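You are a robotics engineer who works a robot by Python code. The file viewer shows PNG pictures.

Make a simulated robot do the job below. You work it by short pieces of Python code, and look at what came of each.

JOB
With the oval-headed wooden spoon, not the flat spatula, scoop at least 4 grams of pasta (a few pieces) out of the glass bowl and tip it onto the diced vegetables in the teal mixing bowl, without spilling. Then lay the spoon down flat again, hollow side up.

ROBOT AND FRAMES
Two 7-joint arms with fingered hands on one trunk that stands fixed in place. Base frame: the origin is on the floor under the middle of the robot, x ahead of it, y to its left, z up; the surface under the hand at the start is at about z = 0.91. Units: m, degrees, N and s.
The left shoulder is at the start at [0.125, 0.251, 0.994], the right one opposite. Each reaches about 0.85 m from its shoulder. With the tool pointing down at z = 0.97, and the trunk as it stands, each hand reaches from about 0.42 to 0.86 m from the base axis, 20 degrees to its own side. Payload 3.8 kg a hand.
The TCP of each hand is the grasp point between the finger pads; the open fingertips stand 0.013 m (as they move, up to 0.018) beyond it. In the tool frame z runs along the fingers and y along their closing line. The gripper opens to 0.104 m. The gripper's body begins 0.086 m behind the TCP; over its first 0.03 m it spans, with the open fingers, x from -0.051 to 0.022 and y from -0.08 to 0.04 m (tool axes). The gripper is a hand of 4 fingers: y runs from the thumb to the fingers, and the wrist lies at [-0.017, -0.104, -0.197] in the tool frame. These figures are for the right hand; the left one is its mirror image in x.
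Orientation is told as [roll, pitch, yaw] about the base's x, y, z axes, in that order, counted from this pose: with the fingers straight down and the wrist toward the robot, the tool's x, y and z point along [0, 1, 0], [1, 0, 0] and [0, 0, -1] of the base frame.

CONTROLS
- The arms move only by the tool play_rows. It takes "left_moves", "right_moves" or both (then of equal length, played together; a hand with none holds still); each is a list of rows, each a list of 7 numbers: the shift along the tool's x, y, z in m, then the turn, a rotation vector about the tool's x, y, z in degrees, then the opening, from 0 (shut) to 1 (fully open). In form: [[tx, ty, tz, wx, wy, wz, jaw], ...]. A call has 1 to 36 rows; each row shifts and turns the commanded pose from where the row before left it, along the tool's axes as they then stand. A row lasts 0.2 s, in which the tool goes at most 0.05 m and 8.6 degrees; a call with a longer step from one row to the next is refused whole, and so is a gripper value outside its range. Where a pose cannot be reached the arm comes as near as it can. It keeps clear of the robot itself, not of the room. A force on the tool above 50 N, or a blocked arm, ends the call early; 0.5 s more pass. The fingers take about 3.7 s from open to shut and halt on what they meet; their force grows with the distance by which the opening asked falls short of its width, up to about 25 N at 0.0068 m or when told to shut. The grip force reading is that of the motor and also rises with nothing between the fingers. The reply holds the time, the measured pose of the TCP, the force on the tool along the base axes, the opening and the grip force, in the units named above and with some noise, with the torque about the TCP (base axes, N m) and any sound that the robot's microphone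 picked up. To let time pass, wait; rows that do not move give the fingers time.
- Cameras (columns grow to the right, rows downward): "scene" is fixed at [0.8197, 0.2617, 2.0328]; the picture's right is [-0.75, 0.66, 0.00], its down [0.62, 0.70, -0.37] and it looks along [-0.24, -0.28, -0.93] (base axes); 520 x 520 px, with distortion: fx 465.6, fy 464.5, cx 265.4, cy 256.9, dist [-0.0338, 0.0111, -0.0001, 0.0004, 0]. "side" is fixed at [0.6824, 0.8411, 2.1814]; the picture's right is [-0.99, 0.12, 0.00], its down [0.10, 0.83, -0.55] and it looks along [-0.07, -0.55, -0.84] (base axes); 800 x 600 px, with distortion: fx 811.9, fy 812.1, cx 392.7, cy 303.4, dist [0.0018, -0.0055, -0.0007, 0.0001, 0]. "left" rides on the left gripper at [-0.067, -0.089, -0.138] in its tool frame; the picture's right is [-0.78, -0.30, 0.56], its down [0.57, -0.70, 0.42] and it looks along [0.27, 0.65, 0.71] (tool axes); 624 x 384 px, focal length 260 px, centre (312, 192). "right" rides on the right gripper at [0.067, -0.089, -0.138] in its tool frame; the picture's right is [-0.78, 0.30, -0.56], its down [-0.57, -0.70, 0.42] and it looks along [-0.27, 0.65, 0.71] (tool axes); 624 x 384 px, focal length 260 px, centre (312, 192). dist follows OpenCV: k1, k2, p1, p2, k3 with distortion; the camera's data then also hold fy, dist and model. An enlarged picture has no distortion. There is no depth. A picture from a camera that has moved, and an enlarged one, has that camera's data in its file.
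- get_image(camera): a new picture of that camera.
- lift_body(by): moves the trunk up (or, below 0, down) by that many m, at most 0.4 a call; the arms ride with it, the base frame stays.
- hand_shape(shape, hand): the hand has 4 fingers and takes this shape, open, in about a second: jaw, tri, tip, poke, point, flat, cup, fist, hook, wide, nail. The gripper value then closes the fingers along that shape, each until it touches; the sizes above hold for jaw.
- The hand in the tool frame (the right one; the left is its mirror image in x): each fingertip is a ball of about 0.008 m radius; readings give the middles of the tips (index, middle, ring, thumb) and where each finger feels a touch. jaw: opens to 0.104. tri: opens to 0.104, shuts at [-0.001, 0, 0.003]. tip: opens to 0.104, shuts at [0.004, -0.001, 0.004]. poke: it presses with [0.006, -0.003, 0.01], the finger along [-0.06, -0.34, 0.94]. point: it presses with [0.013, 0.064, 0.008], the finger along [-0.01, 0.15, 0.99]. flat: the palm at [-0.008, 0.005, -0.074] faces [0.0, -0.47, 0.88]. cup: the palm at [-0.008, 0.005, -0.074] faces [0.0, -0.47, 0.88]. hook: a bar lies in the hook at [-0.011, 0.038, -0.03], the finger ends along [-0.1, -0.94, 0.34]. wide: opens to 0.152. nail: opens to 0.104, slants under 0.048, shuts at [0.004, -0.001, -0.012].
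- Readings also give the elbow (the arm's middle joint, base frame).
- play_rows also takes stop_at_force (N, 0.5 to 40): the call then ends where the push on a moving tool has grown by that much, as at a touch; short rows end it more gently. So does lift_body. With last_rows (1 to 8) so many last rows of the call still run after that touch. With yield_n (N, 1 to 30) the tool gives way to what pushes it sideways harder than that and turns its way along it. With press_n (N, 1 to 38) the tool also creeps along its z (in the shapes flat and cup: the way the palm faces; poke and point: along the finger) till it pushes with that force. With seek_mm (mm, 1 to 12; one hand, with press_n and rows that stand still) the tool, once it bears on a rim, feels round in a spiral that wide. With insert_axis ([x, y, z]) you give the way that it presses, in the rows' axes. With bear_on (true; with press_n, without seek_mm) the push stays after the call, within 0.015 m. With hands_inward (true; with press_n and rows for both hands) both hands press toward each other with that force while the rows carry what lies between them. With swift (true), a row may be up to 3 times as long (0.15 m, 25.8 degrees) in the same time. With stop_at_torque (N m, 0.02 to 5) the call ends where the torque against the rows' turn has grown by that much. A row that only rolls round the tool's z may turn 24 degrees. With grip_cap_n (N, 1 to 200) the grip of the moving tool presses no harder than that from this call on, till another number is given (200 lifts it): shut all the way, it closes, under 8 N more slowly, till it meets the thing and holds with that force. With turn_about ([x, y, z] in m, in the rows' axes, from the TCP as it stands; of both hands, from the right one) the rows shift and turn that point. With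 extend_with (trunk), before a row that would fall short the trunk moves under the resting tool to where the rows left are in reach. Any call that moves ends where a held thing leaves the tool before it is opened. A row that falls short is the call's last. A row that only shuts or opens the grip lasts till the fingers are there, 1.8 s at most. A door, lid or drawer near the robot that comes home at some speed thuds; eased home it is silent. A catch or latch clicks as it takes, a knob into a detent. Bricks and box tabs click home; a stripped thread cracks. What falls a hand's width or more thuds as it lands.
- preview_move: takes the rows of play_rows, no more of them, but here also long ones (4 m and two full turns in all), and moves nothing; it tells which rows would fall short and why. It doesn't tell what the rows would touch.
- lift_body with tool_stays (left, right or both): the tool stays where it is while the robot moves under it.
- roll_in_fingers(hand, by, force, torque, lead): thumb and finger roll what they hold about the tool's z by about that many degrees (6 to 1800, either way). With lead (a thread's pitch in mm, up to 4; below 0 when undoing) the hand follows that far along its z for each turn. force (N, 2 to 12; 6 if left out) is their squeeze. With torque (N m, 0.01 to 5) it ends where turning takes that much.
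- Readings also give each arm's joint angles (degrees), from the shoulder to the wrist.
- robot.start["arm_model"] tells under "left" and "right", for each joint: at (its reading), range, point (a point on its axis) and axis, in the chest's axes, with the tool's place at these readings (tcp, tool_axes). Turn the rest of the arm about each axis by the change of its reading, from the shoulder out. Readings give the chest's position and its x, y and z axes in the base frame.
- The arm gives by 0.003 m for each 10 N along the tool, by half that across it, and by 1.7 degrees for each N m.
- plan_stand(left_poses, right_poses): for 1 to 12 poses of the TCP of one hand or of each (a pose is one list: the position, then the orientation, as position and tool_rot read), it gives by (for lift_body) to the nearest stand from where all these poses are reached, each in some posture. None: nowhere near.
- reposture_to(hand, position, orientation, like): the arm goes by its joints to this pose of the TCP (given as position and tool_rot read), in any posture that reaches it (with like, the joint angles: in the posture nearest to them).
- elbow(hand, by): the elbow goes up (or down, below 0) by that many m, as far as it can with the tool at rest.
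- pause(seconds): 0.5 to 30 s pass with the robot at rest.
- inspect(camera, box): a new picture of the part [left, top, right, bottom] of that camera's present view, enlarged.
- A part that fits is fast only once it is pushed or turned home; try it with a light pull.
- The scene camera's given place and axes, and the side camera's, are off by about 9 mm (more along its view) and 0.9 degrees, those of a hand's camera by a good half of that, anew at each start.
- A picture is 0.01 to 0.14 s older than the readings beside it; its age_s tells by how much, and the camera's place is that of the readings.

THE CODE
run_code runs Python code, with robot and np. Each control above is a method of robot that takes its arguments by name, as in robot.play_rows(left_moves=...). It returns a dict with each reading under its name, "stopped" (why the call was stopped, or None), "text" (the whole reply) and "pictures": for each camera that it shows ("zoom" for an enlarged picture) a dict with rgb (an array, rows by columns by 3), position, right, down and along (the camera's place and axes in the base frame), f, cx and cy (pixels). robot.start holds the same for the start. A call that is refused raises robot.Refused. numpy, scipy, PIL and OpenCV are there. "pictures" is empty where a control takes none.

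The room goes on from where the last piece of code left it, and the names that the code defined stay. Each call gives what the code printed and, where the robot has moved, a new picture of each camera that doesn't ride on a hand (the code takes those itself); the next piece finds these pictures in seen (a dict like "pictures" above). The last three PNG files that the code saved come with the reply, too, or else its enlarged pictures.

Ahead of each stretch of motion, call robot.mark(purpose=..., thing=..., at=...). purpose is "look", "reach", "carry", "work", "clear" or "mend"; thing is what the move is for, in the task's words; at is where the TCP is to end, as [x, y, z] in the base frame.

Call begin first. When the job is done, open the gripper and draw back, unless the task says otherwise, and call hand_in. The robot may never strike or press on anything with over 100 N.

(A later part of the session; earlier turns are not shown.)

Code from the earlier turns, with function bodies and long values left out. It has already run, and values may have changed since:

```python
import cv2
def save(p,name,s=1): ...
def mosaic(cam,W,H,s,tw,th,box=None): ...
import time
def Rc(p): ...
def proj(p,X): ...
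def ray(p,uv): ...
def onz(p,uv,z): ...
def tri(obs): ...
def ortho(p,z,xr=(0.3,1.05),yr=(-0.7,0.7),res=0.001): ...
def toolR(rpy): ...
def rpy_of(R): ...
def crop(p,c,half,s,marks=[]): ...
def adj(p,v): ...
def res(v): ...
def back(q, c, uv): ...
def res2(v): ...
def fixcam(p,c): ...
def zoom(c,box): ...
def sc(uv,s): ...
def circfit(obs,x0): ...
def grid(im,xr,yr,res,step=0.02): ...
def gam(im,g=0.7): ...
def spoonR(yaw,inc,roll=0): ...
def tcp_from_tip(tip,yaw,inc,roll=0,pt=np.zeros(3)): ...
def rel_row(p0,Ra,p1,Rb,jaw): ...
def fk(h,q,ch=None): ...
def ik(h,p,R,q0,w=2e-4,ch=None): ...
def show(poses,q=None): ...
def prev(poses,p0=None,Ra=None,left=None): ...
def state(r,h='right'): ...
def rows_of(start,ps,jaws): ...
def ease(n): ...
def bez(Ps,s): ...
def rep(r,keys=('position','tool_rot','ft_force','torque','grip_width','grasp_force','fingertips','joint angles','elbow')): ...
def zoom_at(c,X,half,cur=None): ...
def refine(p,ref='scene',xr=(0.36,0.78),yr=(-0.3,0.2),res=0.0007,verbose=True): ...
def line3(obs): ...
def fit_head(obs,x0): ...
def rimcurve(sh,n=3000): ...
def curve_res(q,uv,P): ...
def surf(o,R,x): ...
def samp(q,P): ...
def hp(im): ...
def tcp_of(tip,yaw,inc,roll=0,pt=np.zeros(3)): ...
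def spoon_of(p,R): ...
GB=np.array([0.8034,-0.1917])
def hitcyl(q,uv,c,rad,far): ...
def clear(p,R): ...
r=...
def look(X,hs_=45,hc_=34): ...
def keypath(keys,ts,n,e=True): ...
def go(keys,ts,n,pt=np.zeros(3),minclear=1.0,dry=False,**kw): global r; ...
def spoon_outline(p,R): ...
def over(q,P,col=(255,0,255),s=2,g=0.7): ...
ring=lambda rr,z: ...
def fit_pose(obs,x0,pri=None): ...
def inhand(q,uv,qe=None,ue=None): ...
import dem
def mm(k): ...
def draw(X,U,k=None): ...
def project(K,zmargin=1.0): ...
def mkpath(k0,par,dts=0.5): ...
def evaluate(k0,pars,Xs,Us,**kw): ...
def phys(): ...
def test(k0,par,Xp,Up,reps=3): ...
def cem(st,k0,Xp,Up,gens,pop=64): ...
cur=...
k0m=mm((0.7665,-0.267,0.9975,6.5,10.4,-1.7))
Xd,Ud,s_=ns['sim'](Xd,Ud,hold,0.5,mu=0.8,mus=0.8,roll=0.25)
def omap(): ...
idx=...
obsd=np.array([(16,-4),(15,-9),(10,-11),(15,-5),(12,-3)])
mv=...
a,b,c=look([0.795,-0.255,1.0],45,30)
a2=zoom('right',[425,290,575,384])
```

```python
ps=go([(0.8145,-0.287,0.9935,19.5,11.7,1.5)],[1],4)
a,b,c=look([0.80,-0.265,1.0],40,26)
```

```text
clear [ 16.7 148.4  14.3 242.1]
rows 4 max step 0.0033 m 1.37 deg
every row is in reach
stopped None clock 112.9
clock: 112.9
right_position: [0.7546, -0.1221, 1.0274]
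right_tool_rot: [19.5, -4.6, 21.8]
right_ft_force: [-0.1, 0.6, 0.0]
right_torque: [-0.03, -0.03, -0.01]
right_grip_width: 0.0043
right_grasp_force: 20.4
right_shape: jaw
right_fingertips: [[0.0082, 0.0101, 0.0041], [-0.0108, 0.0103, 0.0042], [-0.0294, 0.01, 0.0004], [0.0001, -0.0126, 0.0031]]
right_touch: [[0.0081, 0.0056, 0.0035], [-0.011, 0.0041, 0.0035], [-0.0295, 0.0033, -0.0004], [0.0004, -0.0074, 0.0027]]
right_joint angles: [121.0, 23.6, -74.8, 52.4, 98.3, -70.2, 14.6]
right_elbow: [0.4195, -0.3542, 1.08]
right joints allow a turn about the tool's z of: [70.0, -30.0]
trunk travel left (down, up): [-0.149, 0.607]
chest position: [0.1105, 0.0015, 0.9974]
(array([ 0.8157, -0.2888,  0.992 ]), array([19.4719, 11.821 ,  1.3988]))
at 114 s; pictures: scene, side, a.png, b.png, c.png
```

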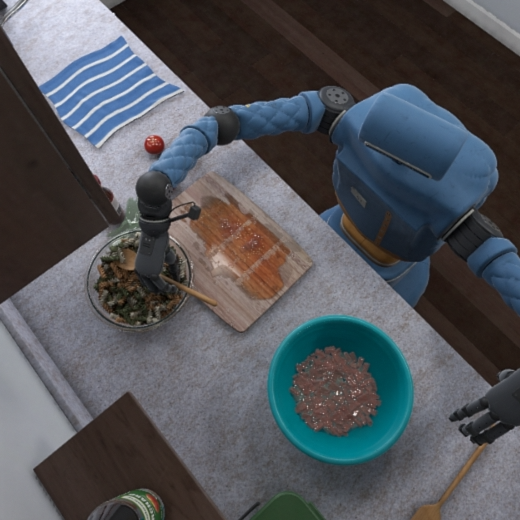

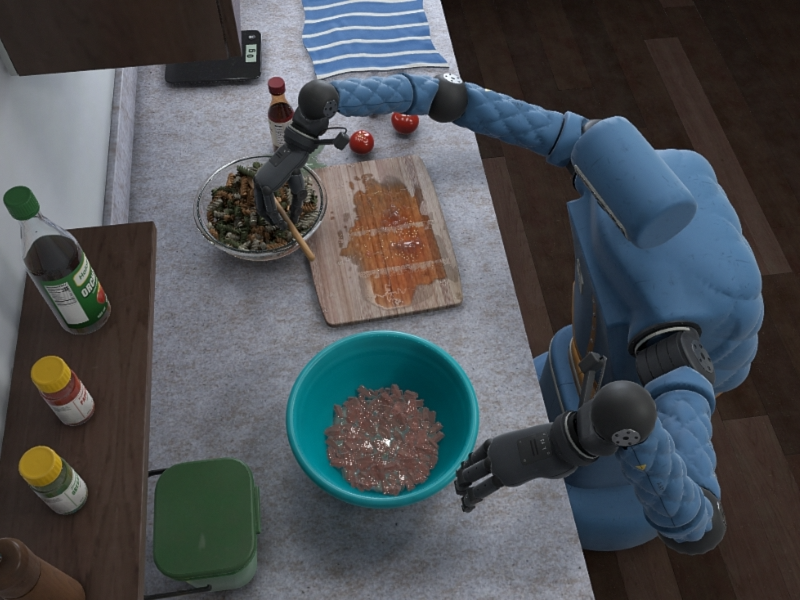

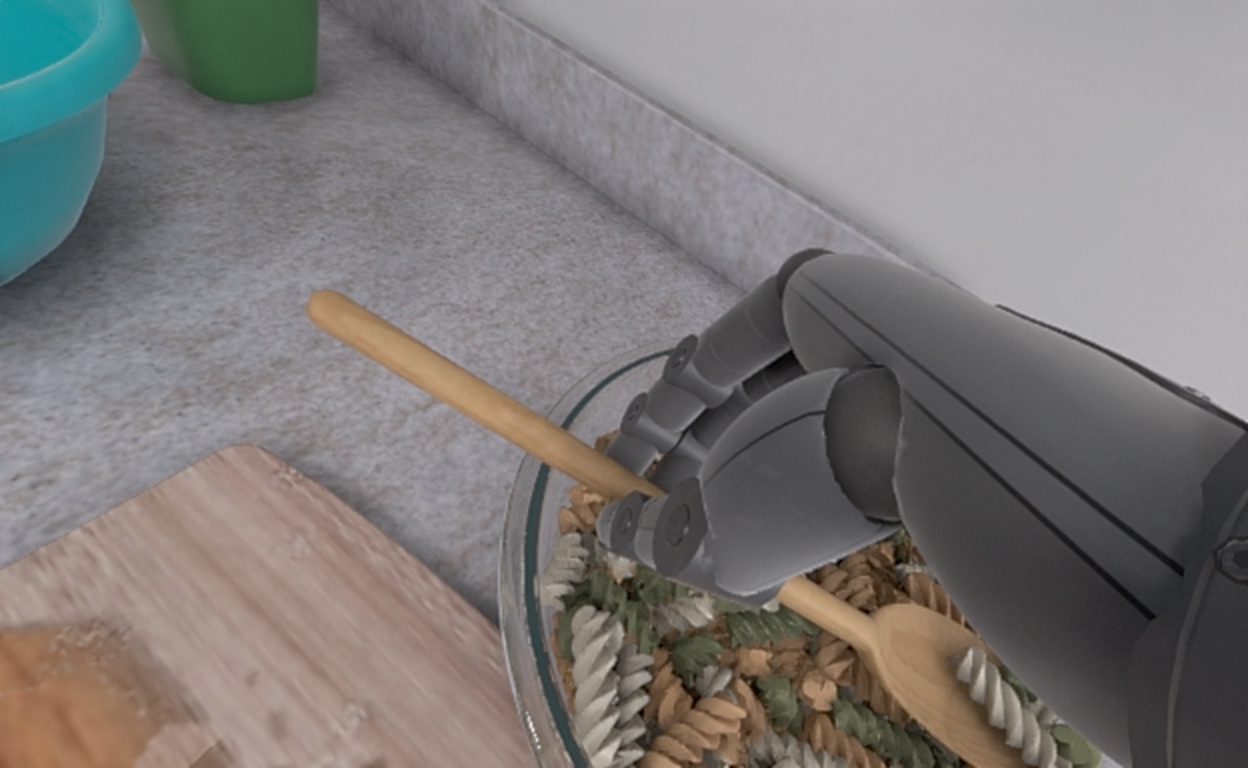

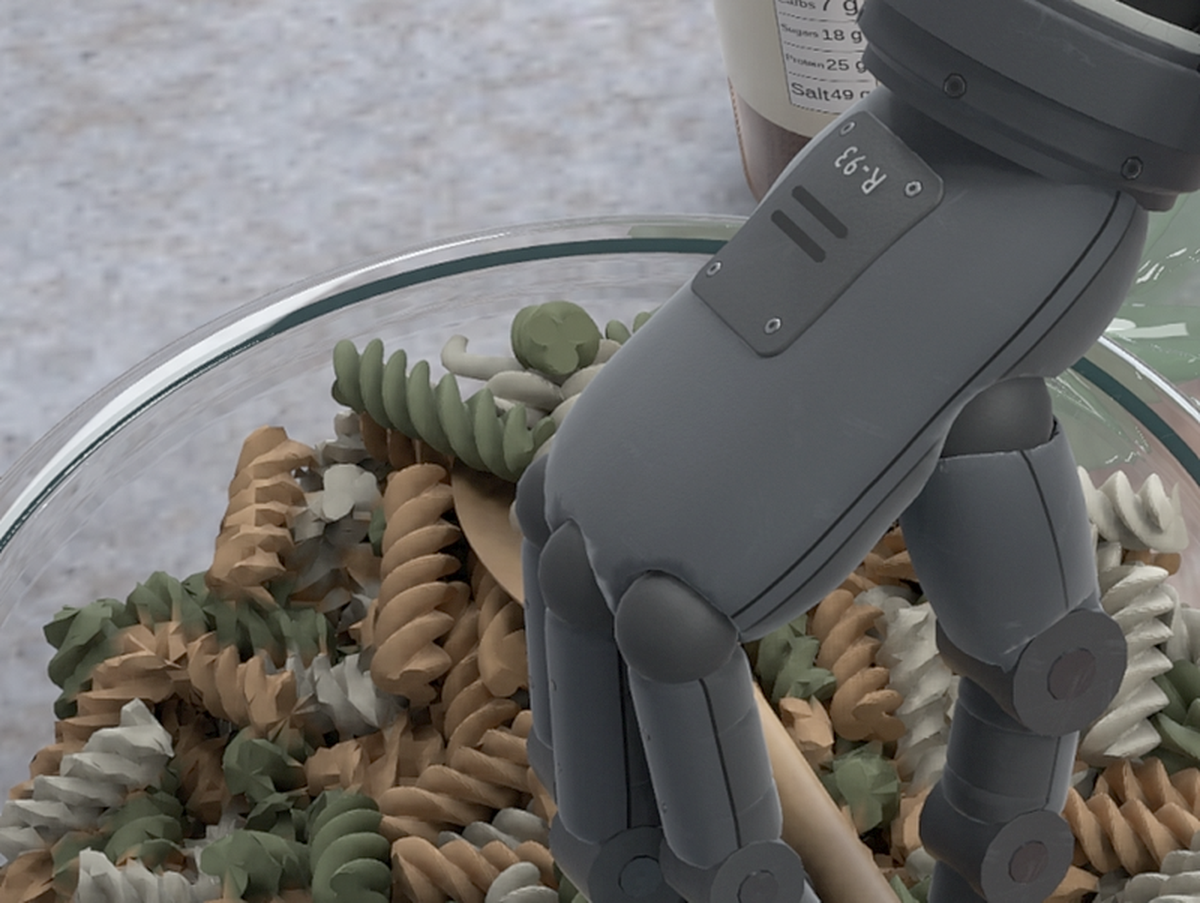

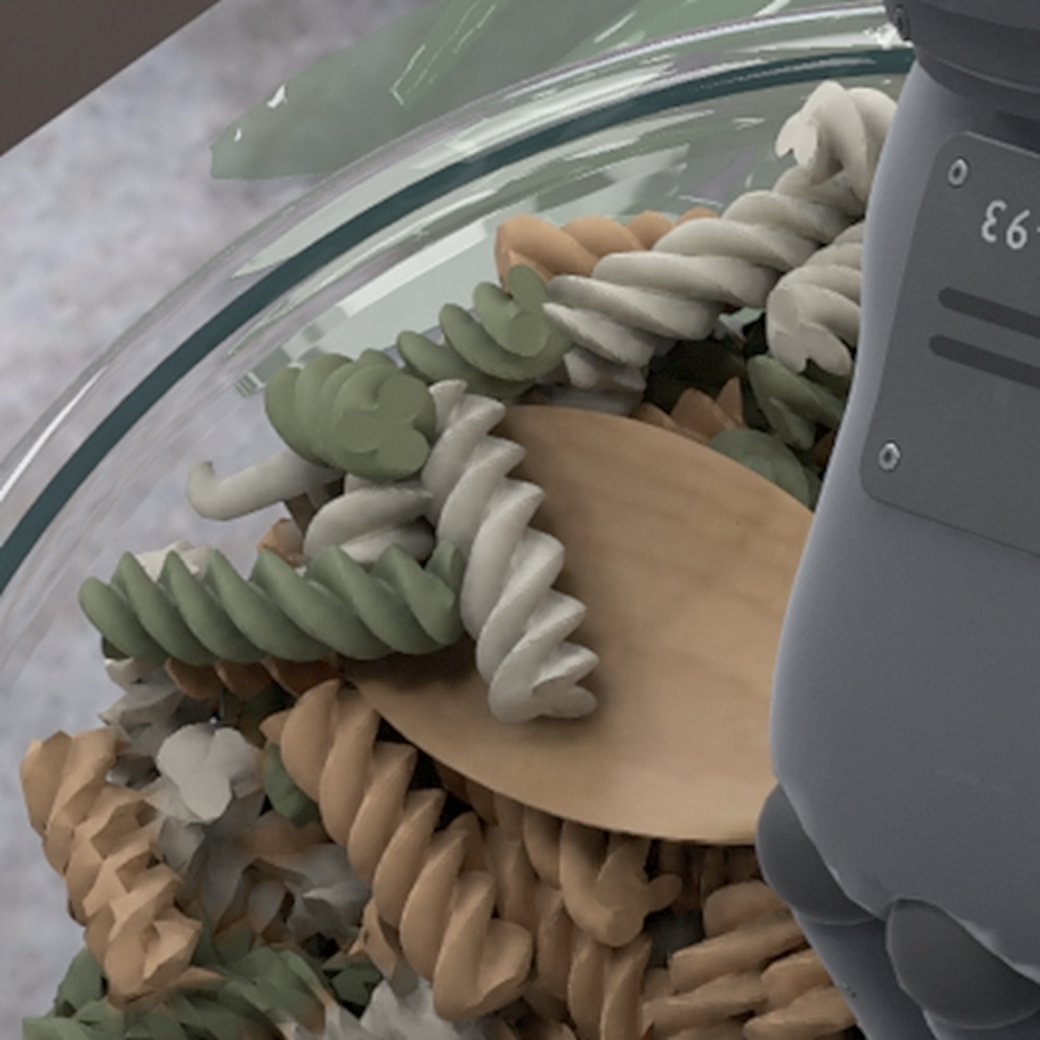

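```python
import inspect as _i, time
p,R=state(r)
print(p, spoon_of(p,R))
a,b,c=look([0.81,-0.27,0.995],0.06,0.06) if False else (None,None,None)
```

```text
[ 0.7546 -0.1221  1.0274] (array([ 0.8157, -0.2888,  0.992 ]), array([19.4719, 11.821 ,  1.3988]))
at 114 s; pictures: none, as the robot has not moved
```

```python
a,b,c=look([0.805,-0.26,0.995],40,28)
```

```text
at 118 s; pictures: a.png, b.png, c.png
```

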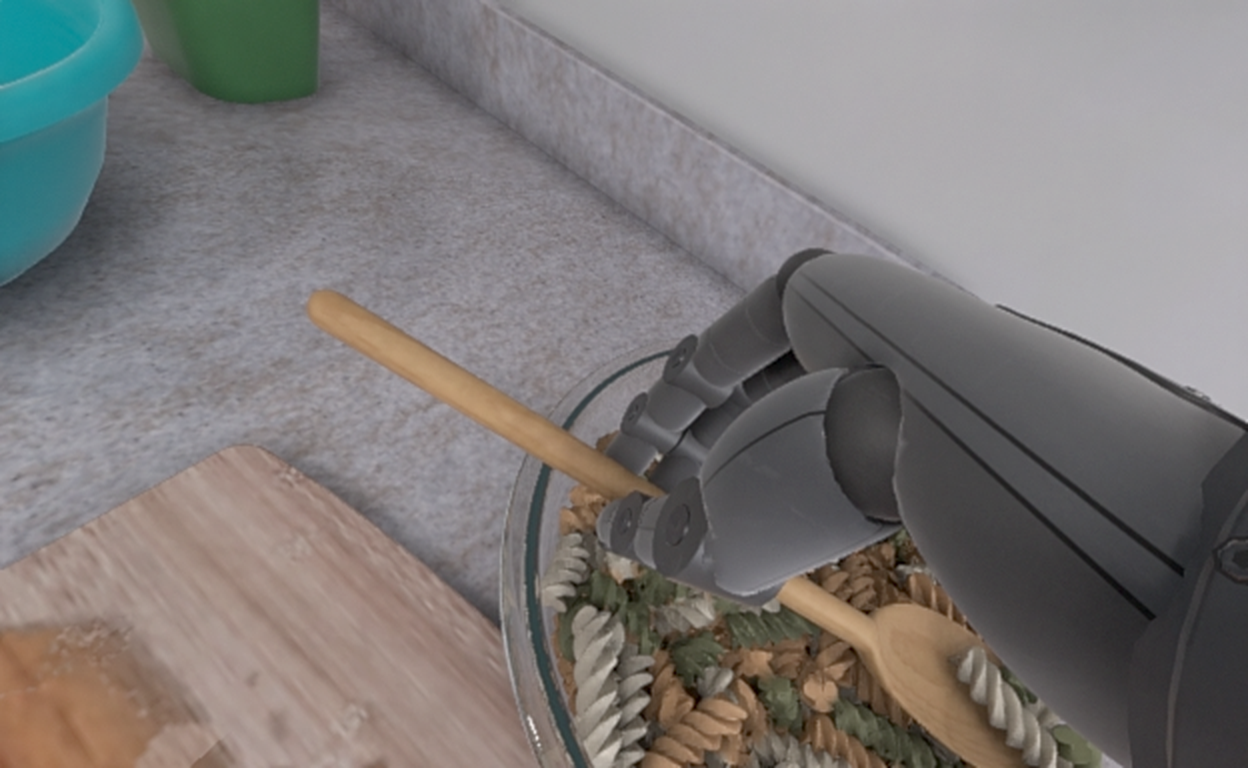

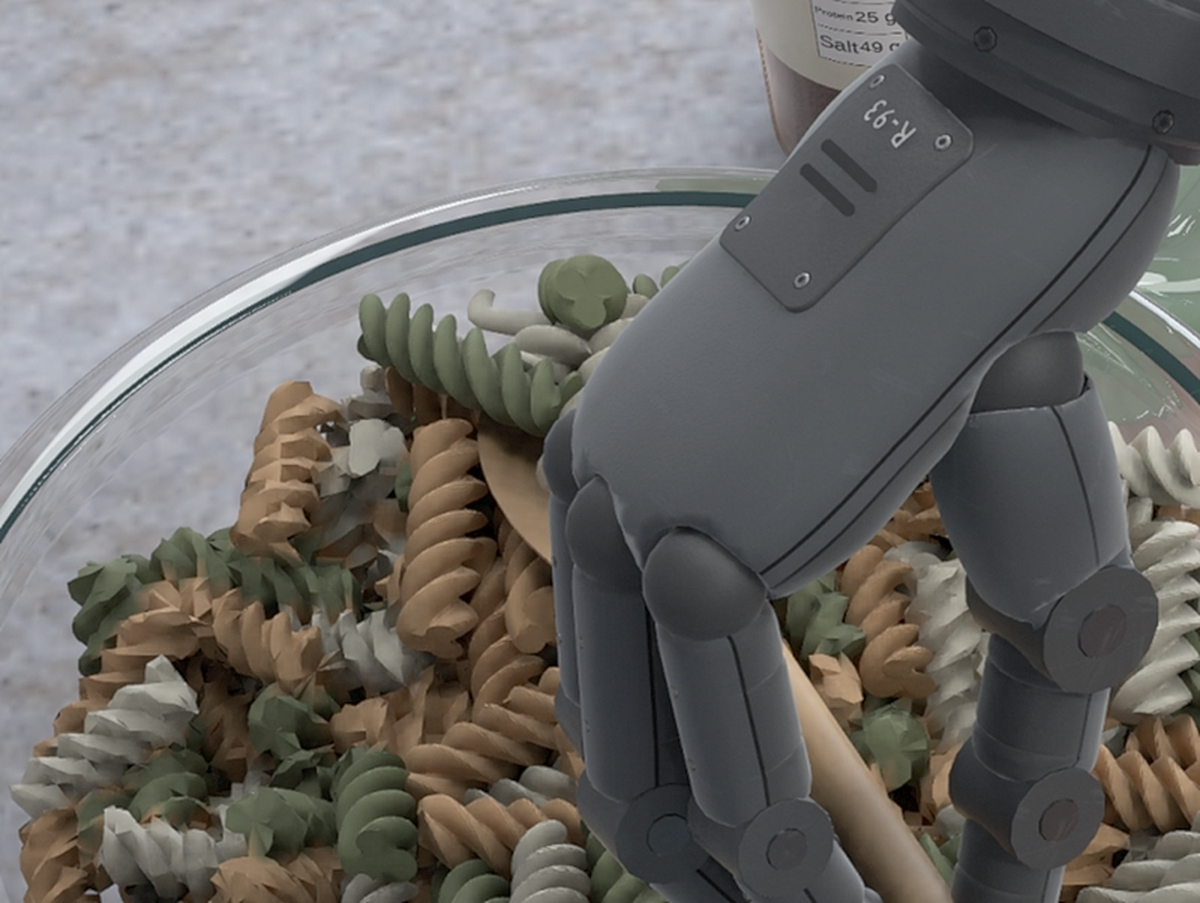

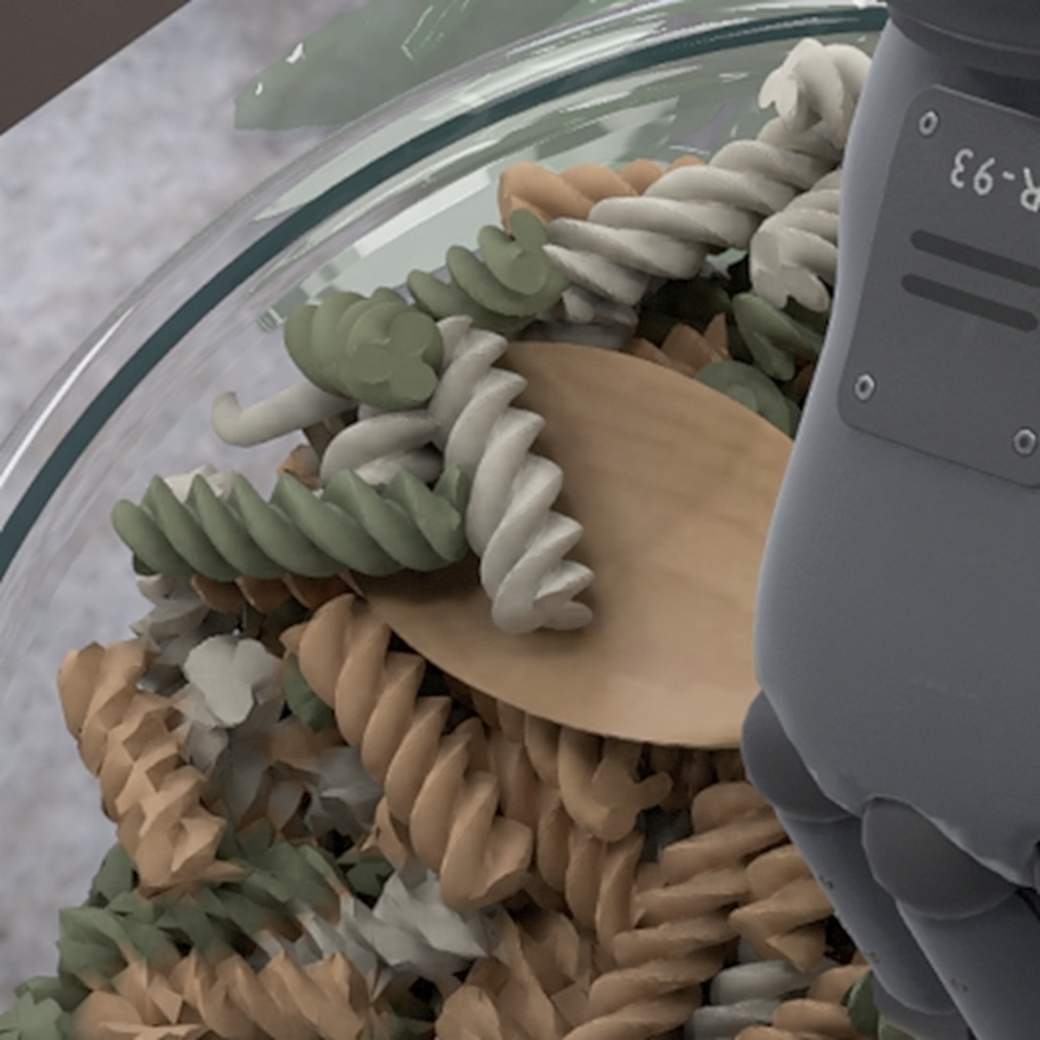

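```python
p,R=state(r); tip,e=spoon_of(p,R); Rs=spoonR(*e)
def info(n,X):
    print(n,X.round(4),'r=%.1f'%(np.linalg.norm(X[:2]-GB)*1000),'spoon',((X-tip)@Rs*1000).round(1))
for n,ub,uc in [('g2 far',(363,328),(125,535)),('g2 mid',(480,372),(300,525)),('gs top',(587,292),(395,358)),('squig',(482,298),(226,405)),('or near',(435,635),(487,875)),('or far',(445,430),(330,625))]:
    X,er=tri([(b,sc(ub,1.5)),(c,sc(uc,2))]); info(n+str(er),X)
for n,uc,z in [('w1 a',(545,610),1.001),('w1 b',(462,335),1.001),('w2',(335,470),0.997),('g2 near',(465,515),1.004),('gs bottom',(325,345),0.985)]:
    info(n,onz(c,sc(uc,2),z)[0])
# draw wall circles
im=cv2.resize(gam(c['rgb']),None,fx=2,fy=2,interpolation=cv2.INTER_CUBIC)
th=np.radians(np.arange(-150,-20,2))
for rr,z,col in[(0.104,0.984,(255,0,0)),(0.110,0.995,(255,255,0)),(0.117,1.005,(0,255,255))]:
    u=proj(c,np.c_[GB[0]+rr*np.cos(th),GB[1]+rr*np.sin(th),th*0+z]); cv2.polylines(im,[np.round((u+0.5)*2).astype(np.int32)],False,col,1)
u=proj(c,spoon_outline(p,R)); cv2.polylines(im,[np.round((u+0.5)*2).astype(np.int32)],True,(255,0,255),1)
save(im,'c.png')
```

```text
g2 far[0.4, 0.4] [ 0.8457 -0.2914  1.0007] r=108.3 spoon [ 27.7 -10.4  10.3]
g2 mid[0.8, 0.8] [ 0.827  -0.2787  1.    ] r=90.2 spoon [14.2  7.3  6.3]
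gs top[0.0, 0.0] [ 0.8058 -0.2825  1.0136] r=90.8 spoon [-6.8 13.6 19.4]
squig[0.1, 0.1] [ 0.8258 -0.3009  0.9953] r=111.5 spoon [  5.6 -13.8   6.1]
or near[0.0, 0.0] [ 0.8369 -0.2283  0.9903] r=49.7 spoon [ 39.9  48.6 -12.9]
or far[0.2, 0.2] [ 0.8324 -0.2628  1.0036] r=76.8 spoon [24.6 20.9  6.9]
w1 a [ 0.8109 -0.248   1.001 ] r=56.8 spoon [ 9.1 41.1  0.4]
w1 b [ 0.7973 -0.2862  1.001 ] r=94.7 spoon [-16.3  10.3   7.4]
w2 [ 0.8202 -0.2834  0.997 ] r=93.2 spoon [6.1 4.6 4. ]
g2 near [ 0.8112 -0.2638  1.004 ] r=72.5 spoon [ 4.2 27.   6.5]
gs bottom [ 0.8112 -0.3052  0.985 ] r=113.7 spoon [ -9.8 -15.   -3.8]
at 118 s; pictures: c.png
```

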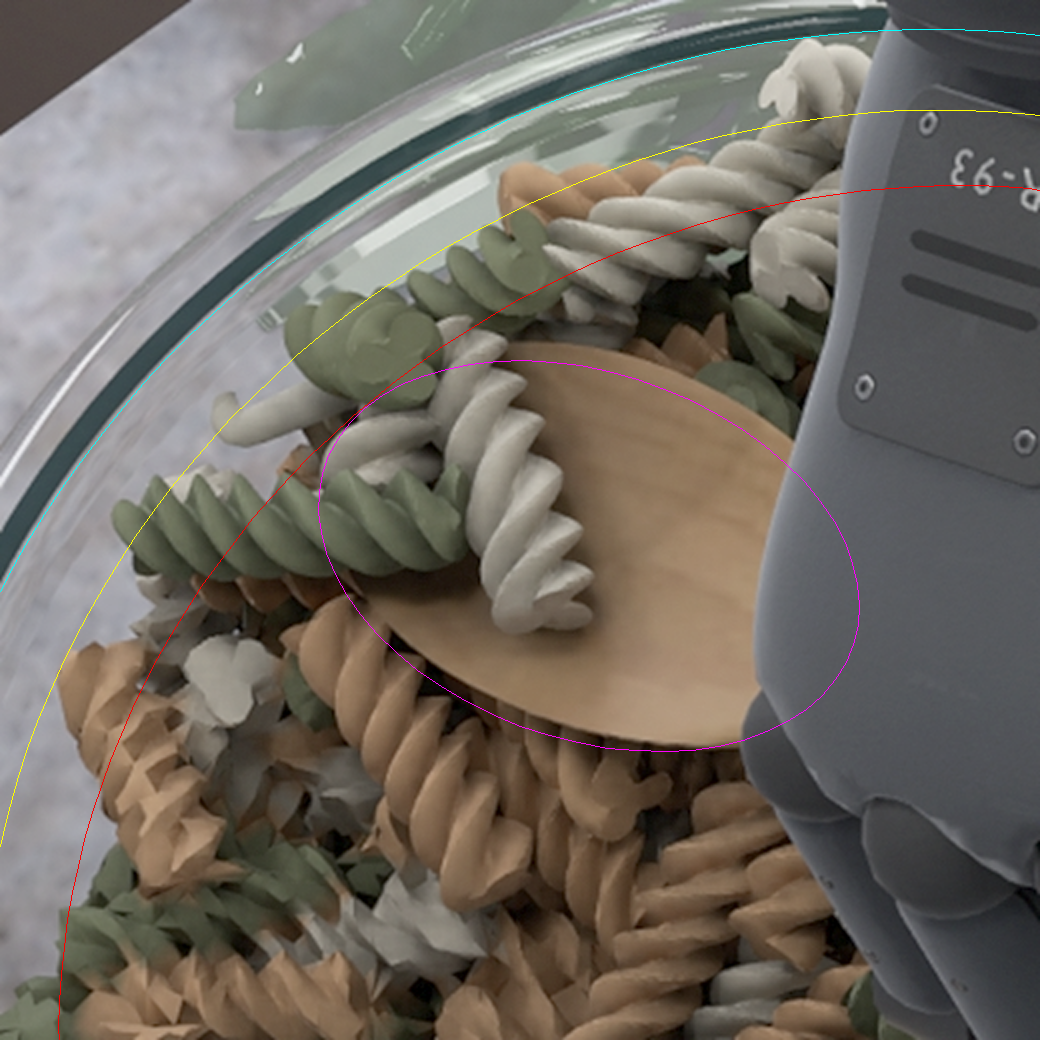

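```python
print(r['text'])
for i in range(2):
    q=robot.pause(seconds=5); print({k:v for k,v in q.items() if k.startswith('right') and ('force' in k or 'torque' in k)})
print(q['text'])
```

```text
clock: 112.9
left_position: [0.483, 0.4631, 1.168]
left_tool_rot: [0.0, 0.1, 0.0]
left_ft_force: [0.3, -1.1, 0.3]
left_torque: [-0.01, -0.05, 0.04]
left_grip_width: 0.1036
left_grasp_force: 0.1
left_shape: jaw
left_fingertips: [[-0.0115, 0.0588, 0.003], [0.0106, 0.0601, 0.0047], [0.0344, 0.06, 0.0003], [0.0002, -0.0594, 0.0013]]
left_joint angles: [150.0, 65.8, -71.9, 83.0, 89.8, -114.2, 17.6]
left_elbow: [0.2334, 0.5309, 1.108]
right_position: [0.7546, -0.1221, 1.0274]
right_tool_rot: [19.5, -4.6, 21.8]
right_ft_force: [-0.1, 0.6, 0.0]
right_torque: [-0.03, -0.03, -0.01]
right_grip_width: 0.0043
right_grasp_force: 20.4
right_shape: jaw
right_fingertips: [[0.0082, 0.0101, 0.0041], [-0.0108, 0.0103, 0.0042], [-0.0294, 0.01, 0.0004], [0.0001, -0.0126, 0.0031]]
right_touch: [[0.0081, 0.0056, 0.0035], [-0.011, 0.0041, 0.0035], [-0.0295, 0.0033, -0.0004], [0.0004, -0.0074, 0.0027]]
right_joint angles: [121.0, 23.6, -74.8, 52.4, 98.3, -70.2, 14.6]
right_elbow: [0.4195, -0.3542, 1.08]
right joints allow a turn about the tool's z of: [70.0, -30.0]
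trunk travel left (down, up): [-0.149, 0.607]
chest position: [0.1105, 0.0015, 0.9974]
chest axes: [[0.9582, -0.0002, -0.2862], [-0.0001, 1.0, -0.0008], [0.2862, 0.0007, 0.9582]]
{'right_ft_force': [-0.4, 0.0, -0.3], 'right_mean force': [-0.26, -0.09, -0.23], 'right_torque': [0.01, -0.01, -0.01], 'right_grasp_force': 19.9}
{'right_ft_force': [0.0, 0.7, 0.5], 'right_mean force': [-0.15, 0.09, -0.16], 'right_torque': [0.0, -0.03, -0.04], 'right_grasp_force': 20.6}
clock: 131.7
left_position: [0.4831, 0.4632, 1.1679]
left_tool_rot: [0.0, 0.1, 0.0]
left_ft_force: [-0.6, 0.3, -0.3]
left_mean force: [-0.05, 0.01, 0.08]
left_torque: [0.03, 0.02, 0.0]
left_grip_width: 0.1036
left_grasp_force: 0.0
left_shape: jaw
left_fingertips: [[-0.0115, 0.0588, 0.003], [0.0106, 0.0601, 0.0047], [0.0344, 0.06, 0.0003], [0.0002, -0.0594, 0.0013]]
left_joint angles: [150.0, 65.8, -71.9, 83.0, 89.8, -114.2, 17.6]
left_elbow: [0.2334, 0.5309, 1.108]
right_position: [0.7545, -0.1216, 1.0272]
right_tool_rot: [19.5, -4.6, 21.8]
right_ft_force: [0.0, 0.7, 0.5]
right_mean force: [-0.15, 0.09, -0.16]
right_torque: [0.0, -0.03, -0.04]
right_grip_width: 0.0054
right_grasp_force: 20.6
right_shape: jaw
right_fingertips: [[0.0083, 0.0114, 0.0042], [-0.0109, 0.011, 0.004], [-0.0294, 0.01, 0.0004], [0.0001, -0.0126, 0.0031]]
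right_touch: [[0.0077, 0.0054, 0.0036], [-0.0108, 0.0045, 0.0036], [-0.0303, 0.0032, -0.0002], [0.0002, -0.0064, 0.0026]]
right_joint angles: [121.0, 23.5, -74.8, 52.3, 98.3, -70.3, 14.6]
right_elbow: [0.4186, -0.355, 1.0805]
trunk travel left (down, up): [-0.149, 0.607]
chest position: [0.1105, 0.0016, 0.9974]
chest axes: [[0.9582, -0.0003, -0.2862], [0.0, 1.0, -0.0009], [0.2862, 0.0009, 0.9582]]
at 132 s; pictures: scene, side
```

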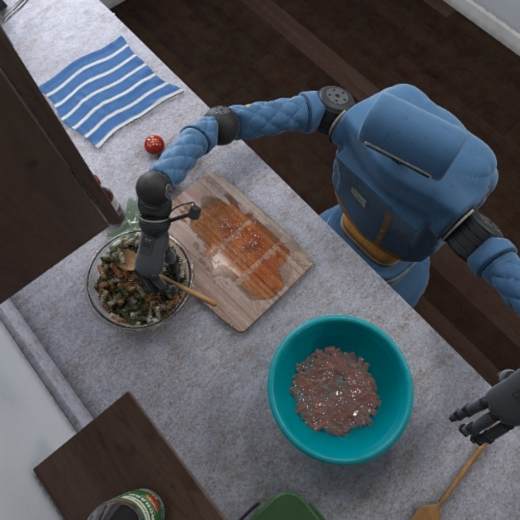

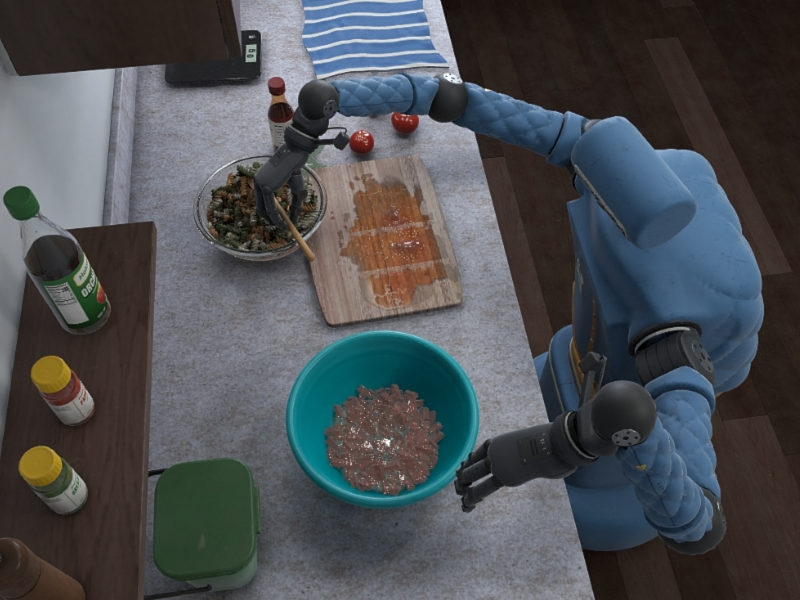

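```python
r=q
a,b,c=look([0.805,-0.26,0.995],40,28)
ps=go([(0.823,-0.294,0.994,22,10,3),(0.829,-0.298,0.999,24,6,5)],[1,2],8,dry=True)
```

```text
clear [  3.3 159.3  21.2 253.6]
rows 8 max step 0.0026 m 1.36 deg
every row is in reach
NOT RUN
at 137 s; pictures: scene, side, a.png, b.png, c.png
```

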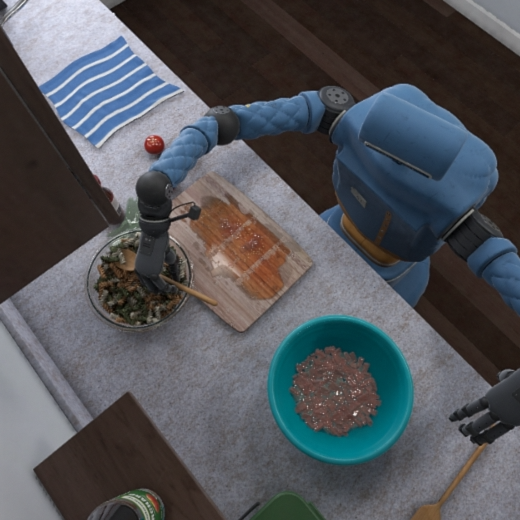

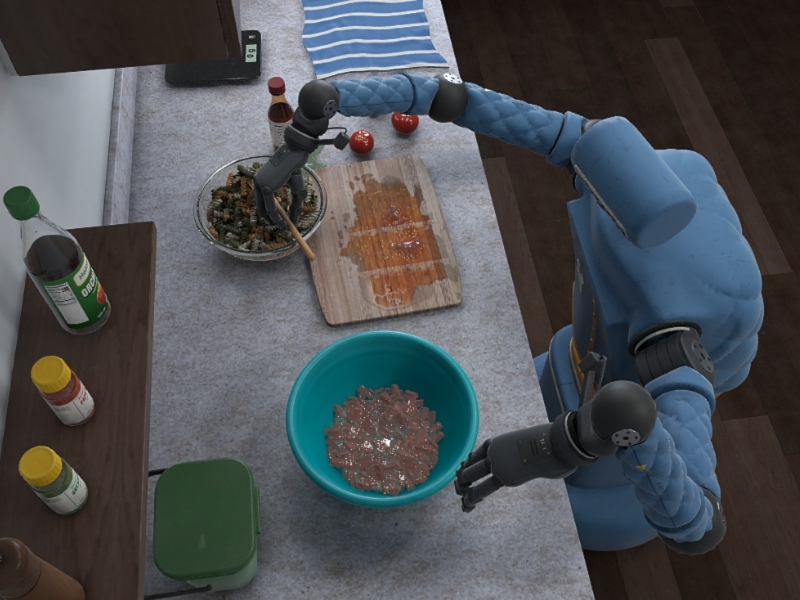

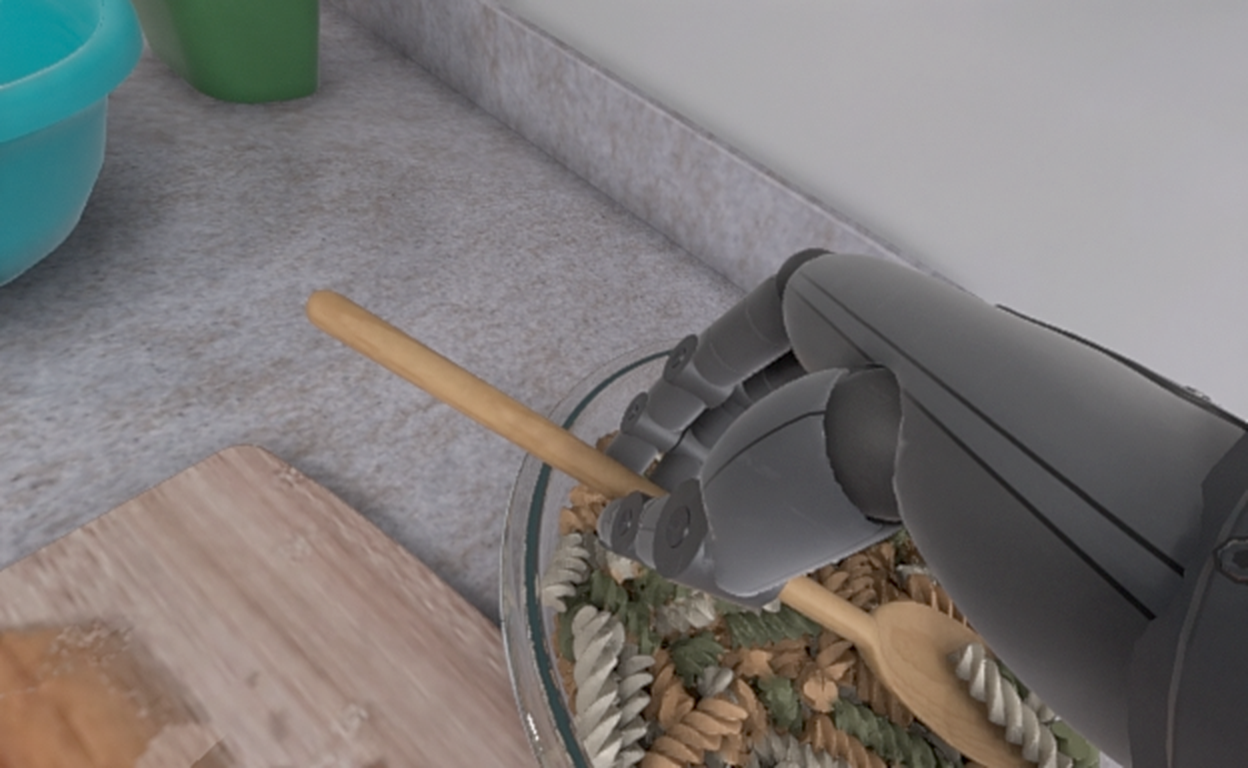

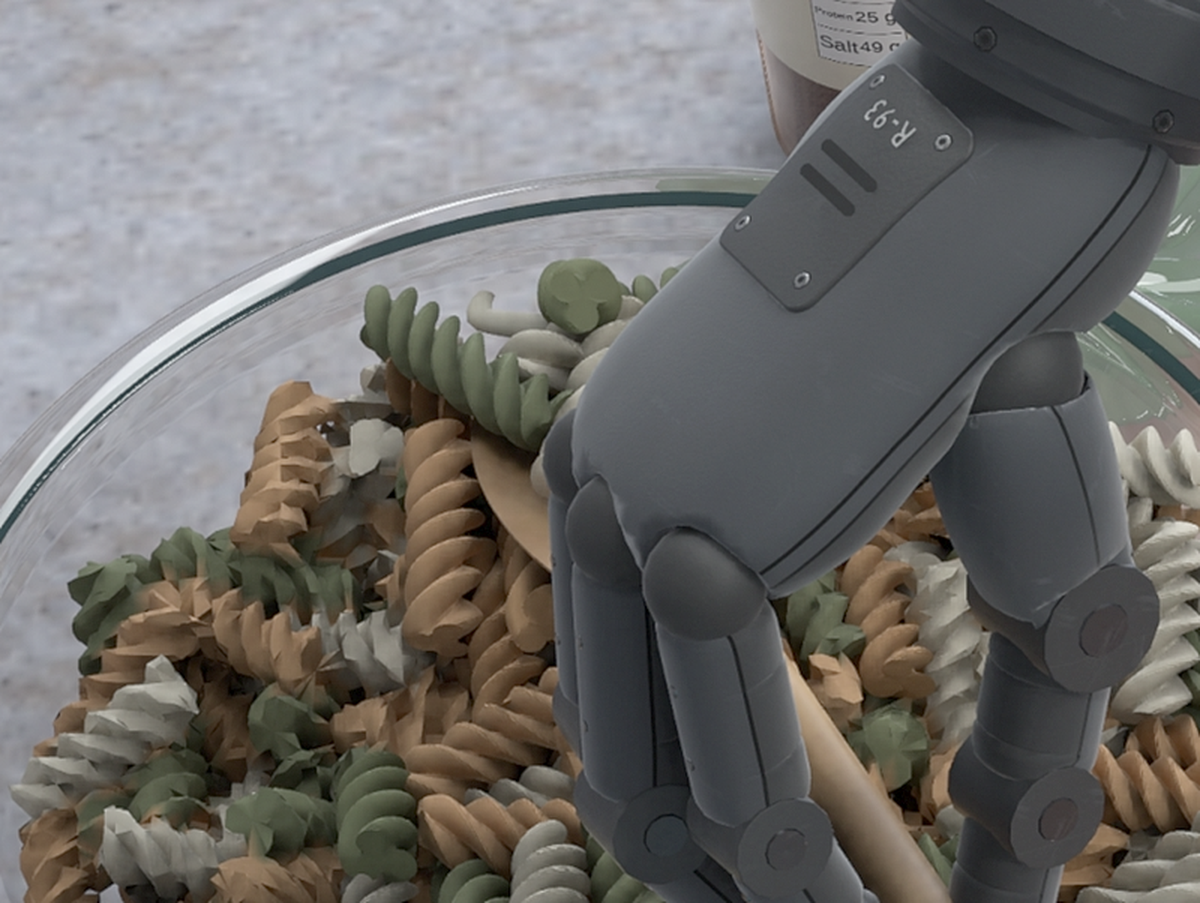

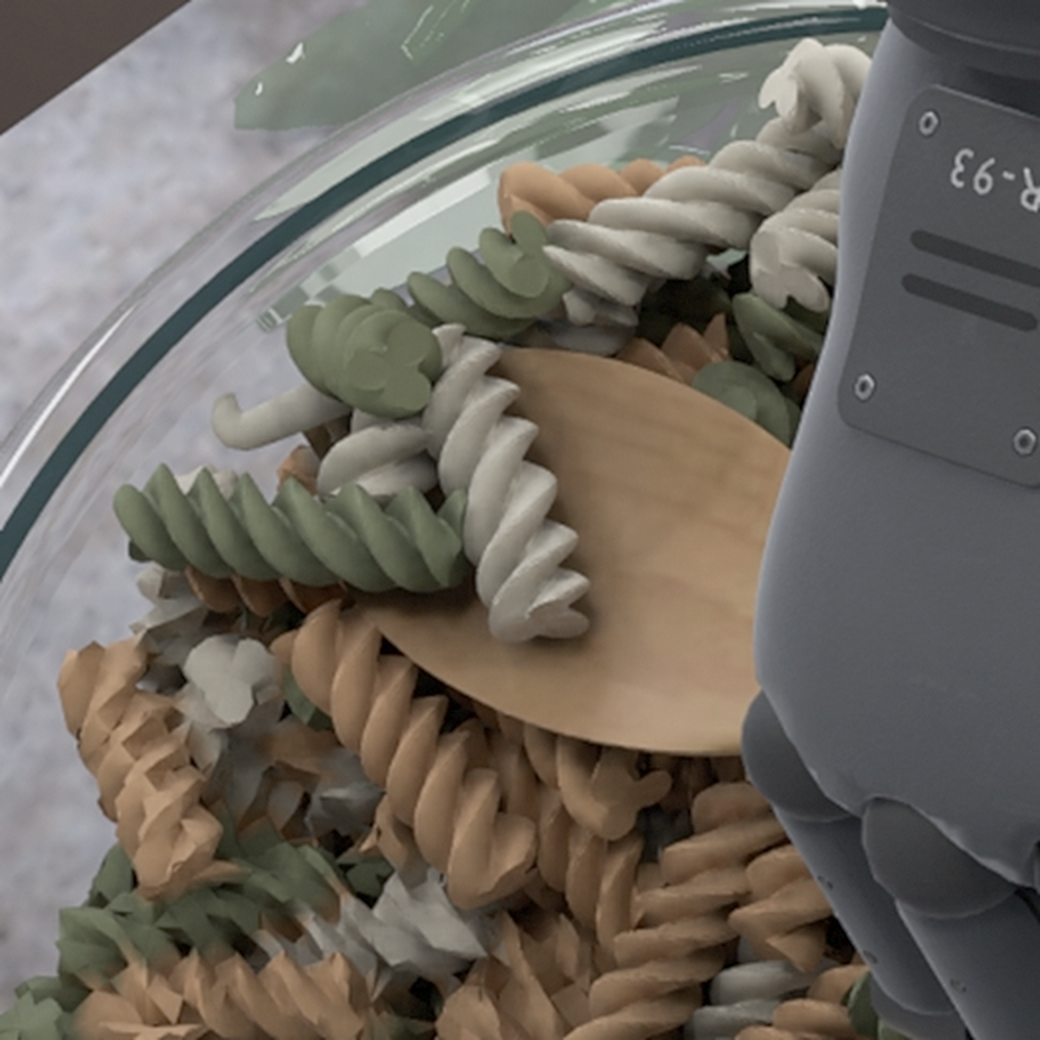

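```python
ps=go([(0.822,-0.2925,0.994,21.5,10,2),(0.827,-0.296,0.999,23,6.5,3)],[1,2],6,dry=True)
robot.mark(purpose='work',thing='pasta in the glass bowl',at=[float(x) for x in ps[-1][0]])
ps=go([(0.822,-0.2925,0.994,21.5,10,2),(0.827,-0.296,0.999,23,6.5,3)],[1,2],6,stop_at_force=3)
a,b,c=look([0.805,-0.26,0.995],40,28)
```

```text
clear [  5.  159.2  21.  253.6]
rows 6 max step 0.0027 m 1.43 deg
every row is in reach
NOT RUN
clear [  5.  159.2  21.  253.6]
rows 6 max step 0.0027 m 1.43 deg
every row is in reach
stopped None clock 141.7
clock: 141.7
right_position: [0.7557, -0.1321, 1.0183]
right_tool_rot: [13.8, -6.0, 26.0]
right_ft_force: [-0.6, 0.1, -0.2]
right_torque: [0.05, 0.04, -0.03]
right_grip_width: 0.005
right_grasp_force: 19.7
right_shape: jaw
right_fingertips: [[0.0076, 0.0102, 0.004], [-0.0109, 0.011, 0.004], [-0.0294, 0.01, 0.0004], [0.0001, -0.0126, 0.0031]]
right_touch: [[0.0078, 0.0057, 0.0037], [-0.0104, 0.0056, 0.0033], [-0.0296, 0.0033, -0.0006], [0.0002, -0.0058, 0.0026]]
right_joint angles: [120.5, 24.7, -75.2, 54.5, 96.5, -69.8, 9.5]
right_elbow: [0.4205, -0.3569, 1.0746]
right joints allow a turn about the tool's z of: [80.0, -30.0]
trunk travel left (down, up): [-0.149, 0.607]
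chest position: [0.1105, 0.0015, 0.9974]
(array([ 0.8291, -0.2967,  1.0005]), array([23.4055,  6.2101,  3.06  ]))
at 143 s; pictures: scene, side, a.png, b.png, c.png
```

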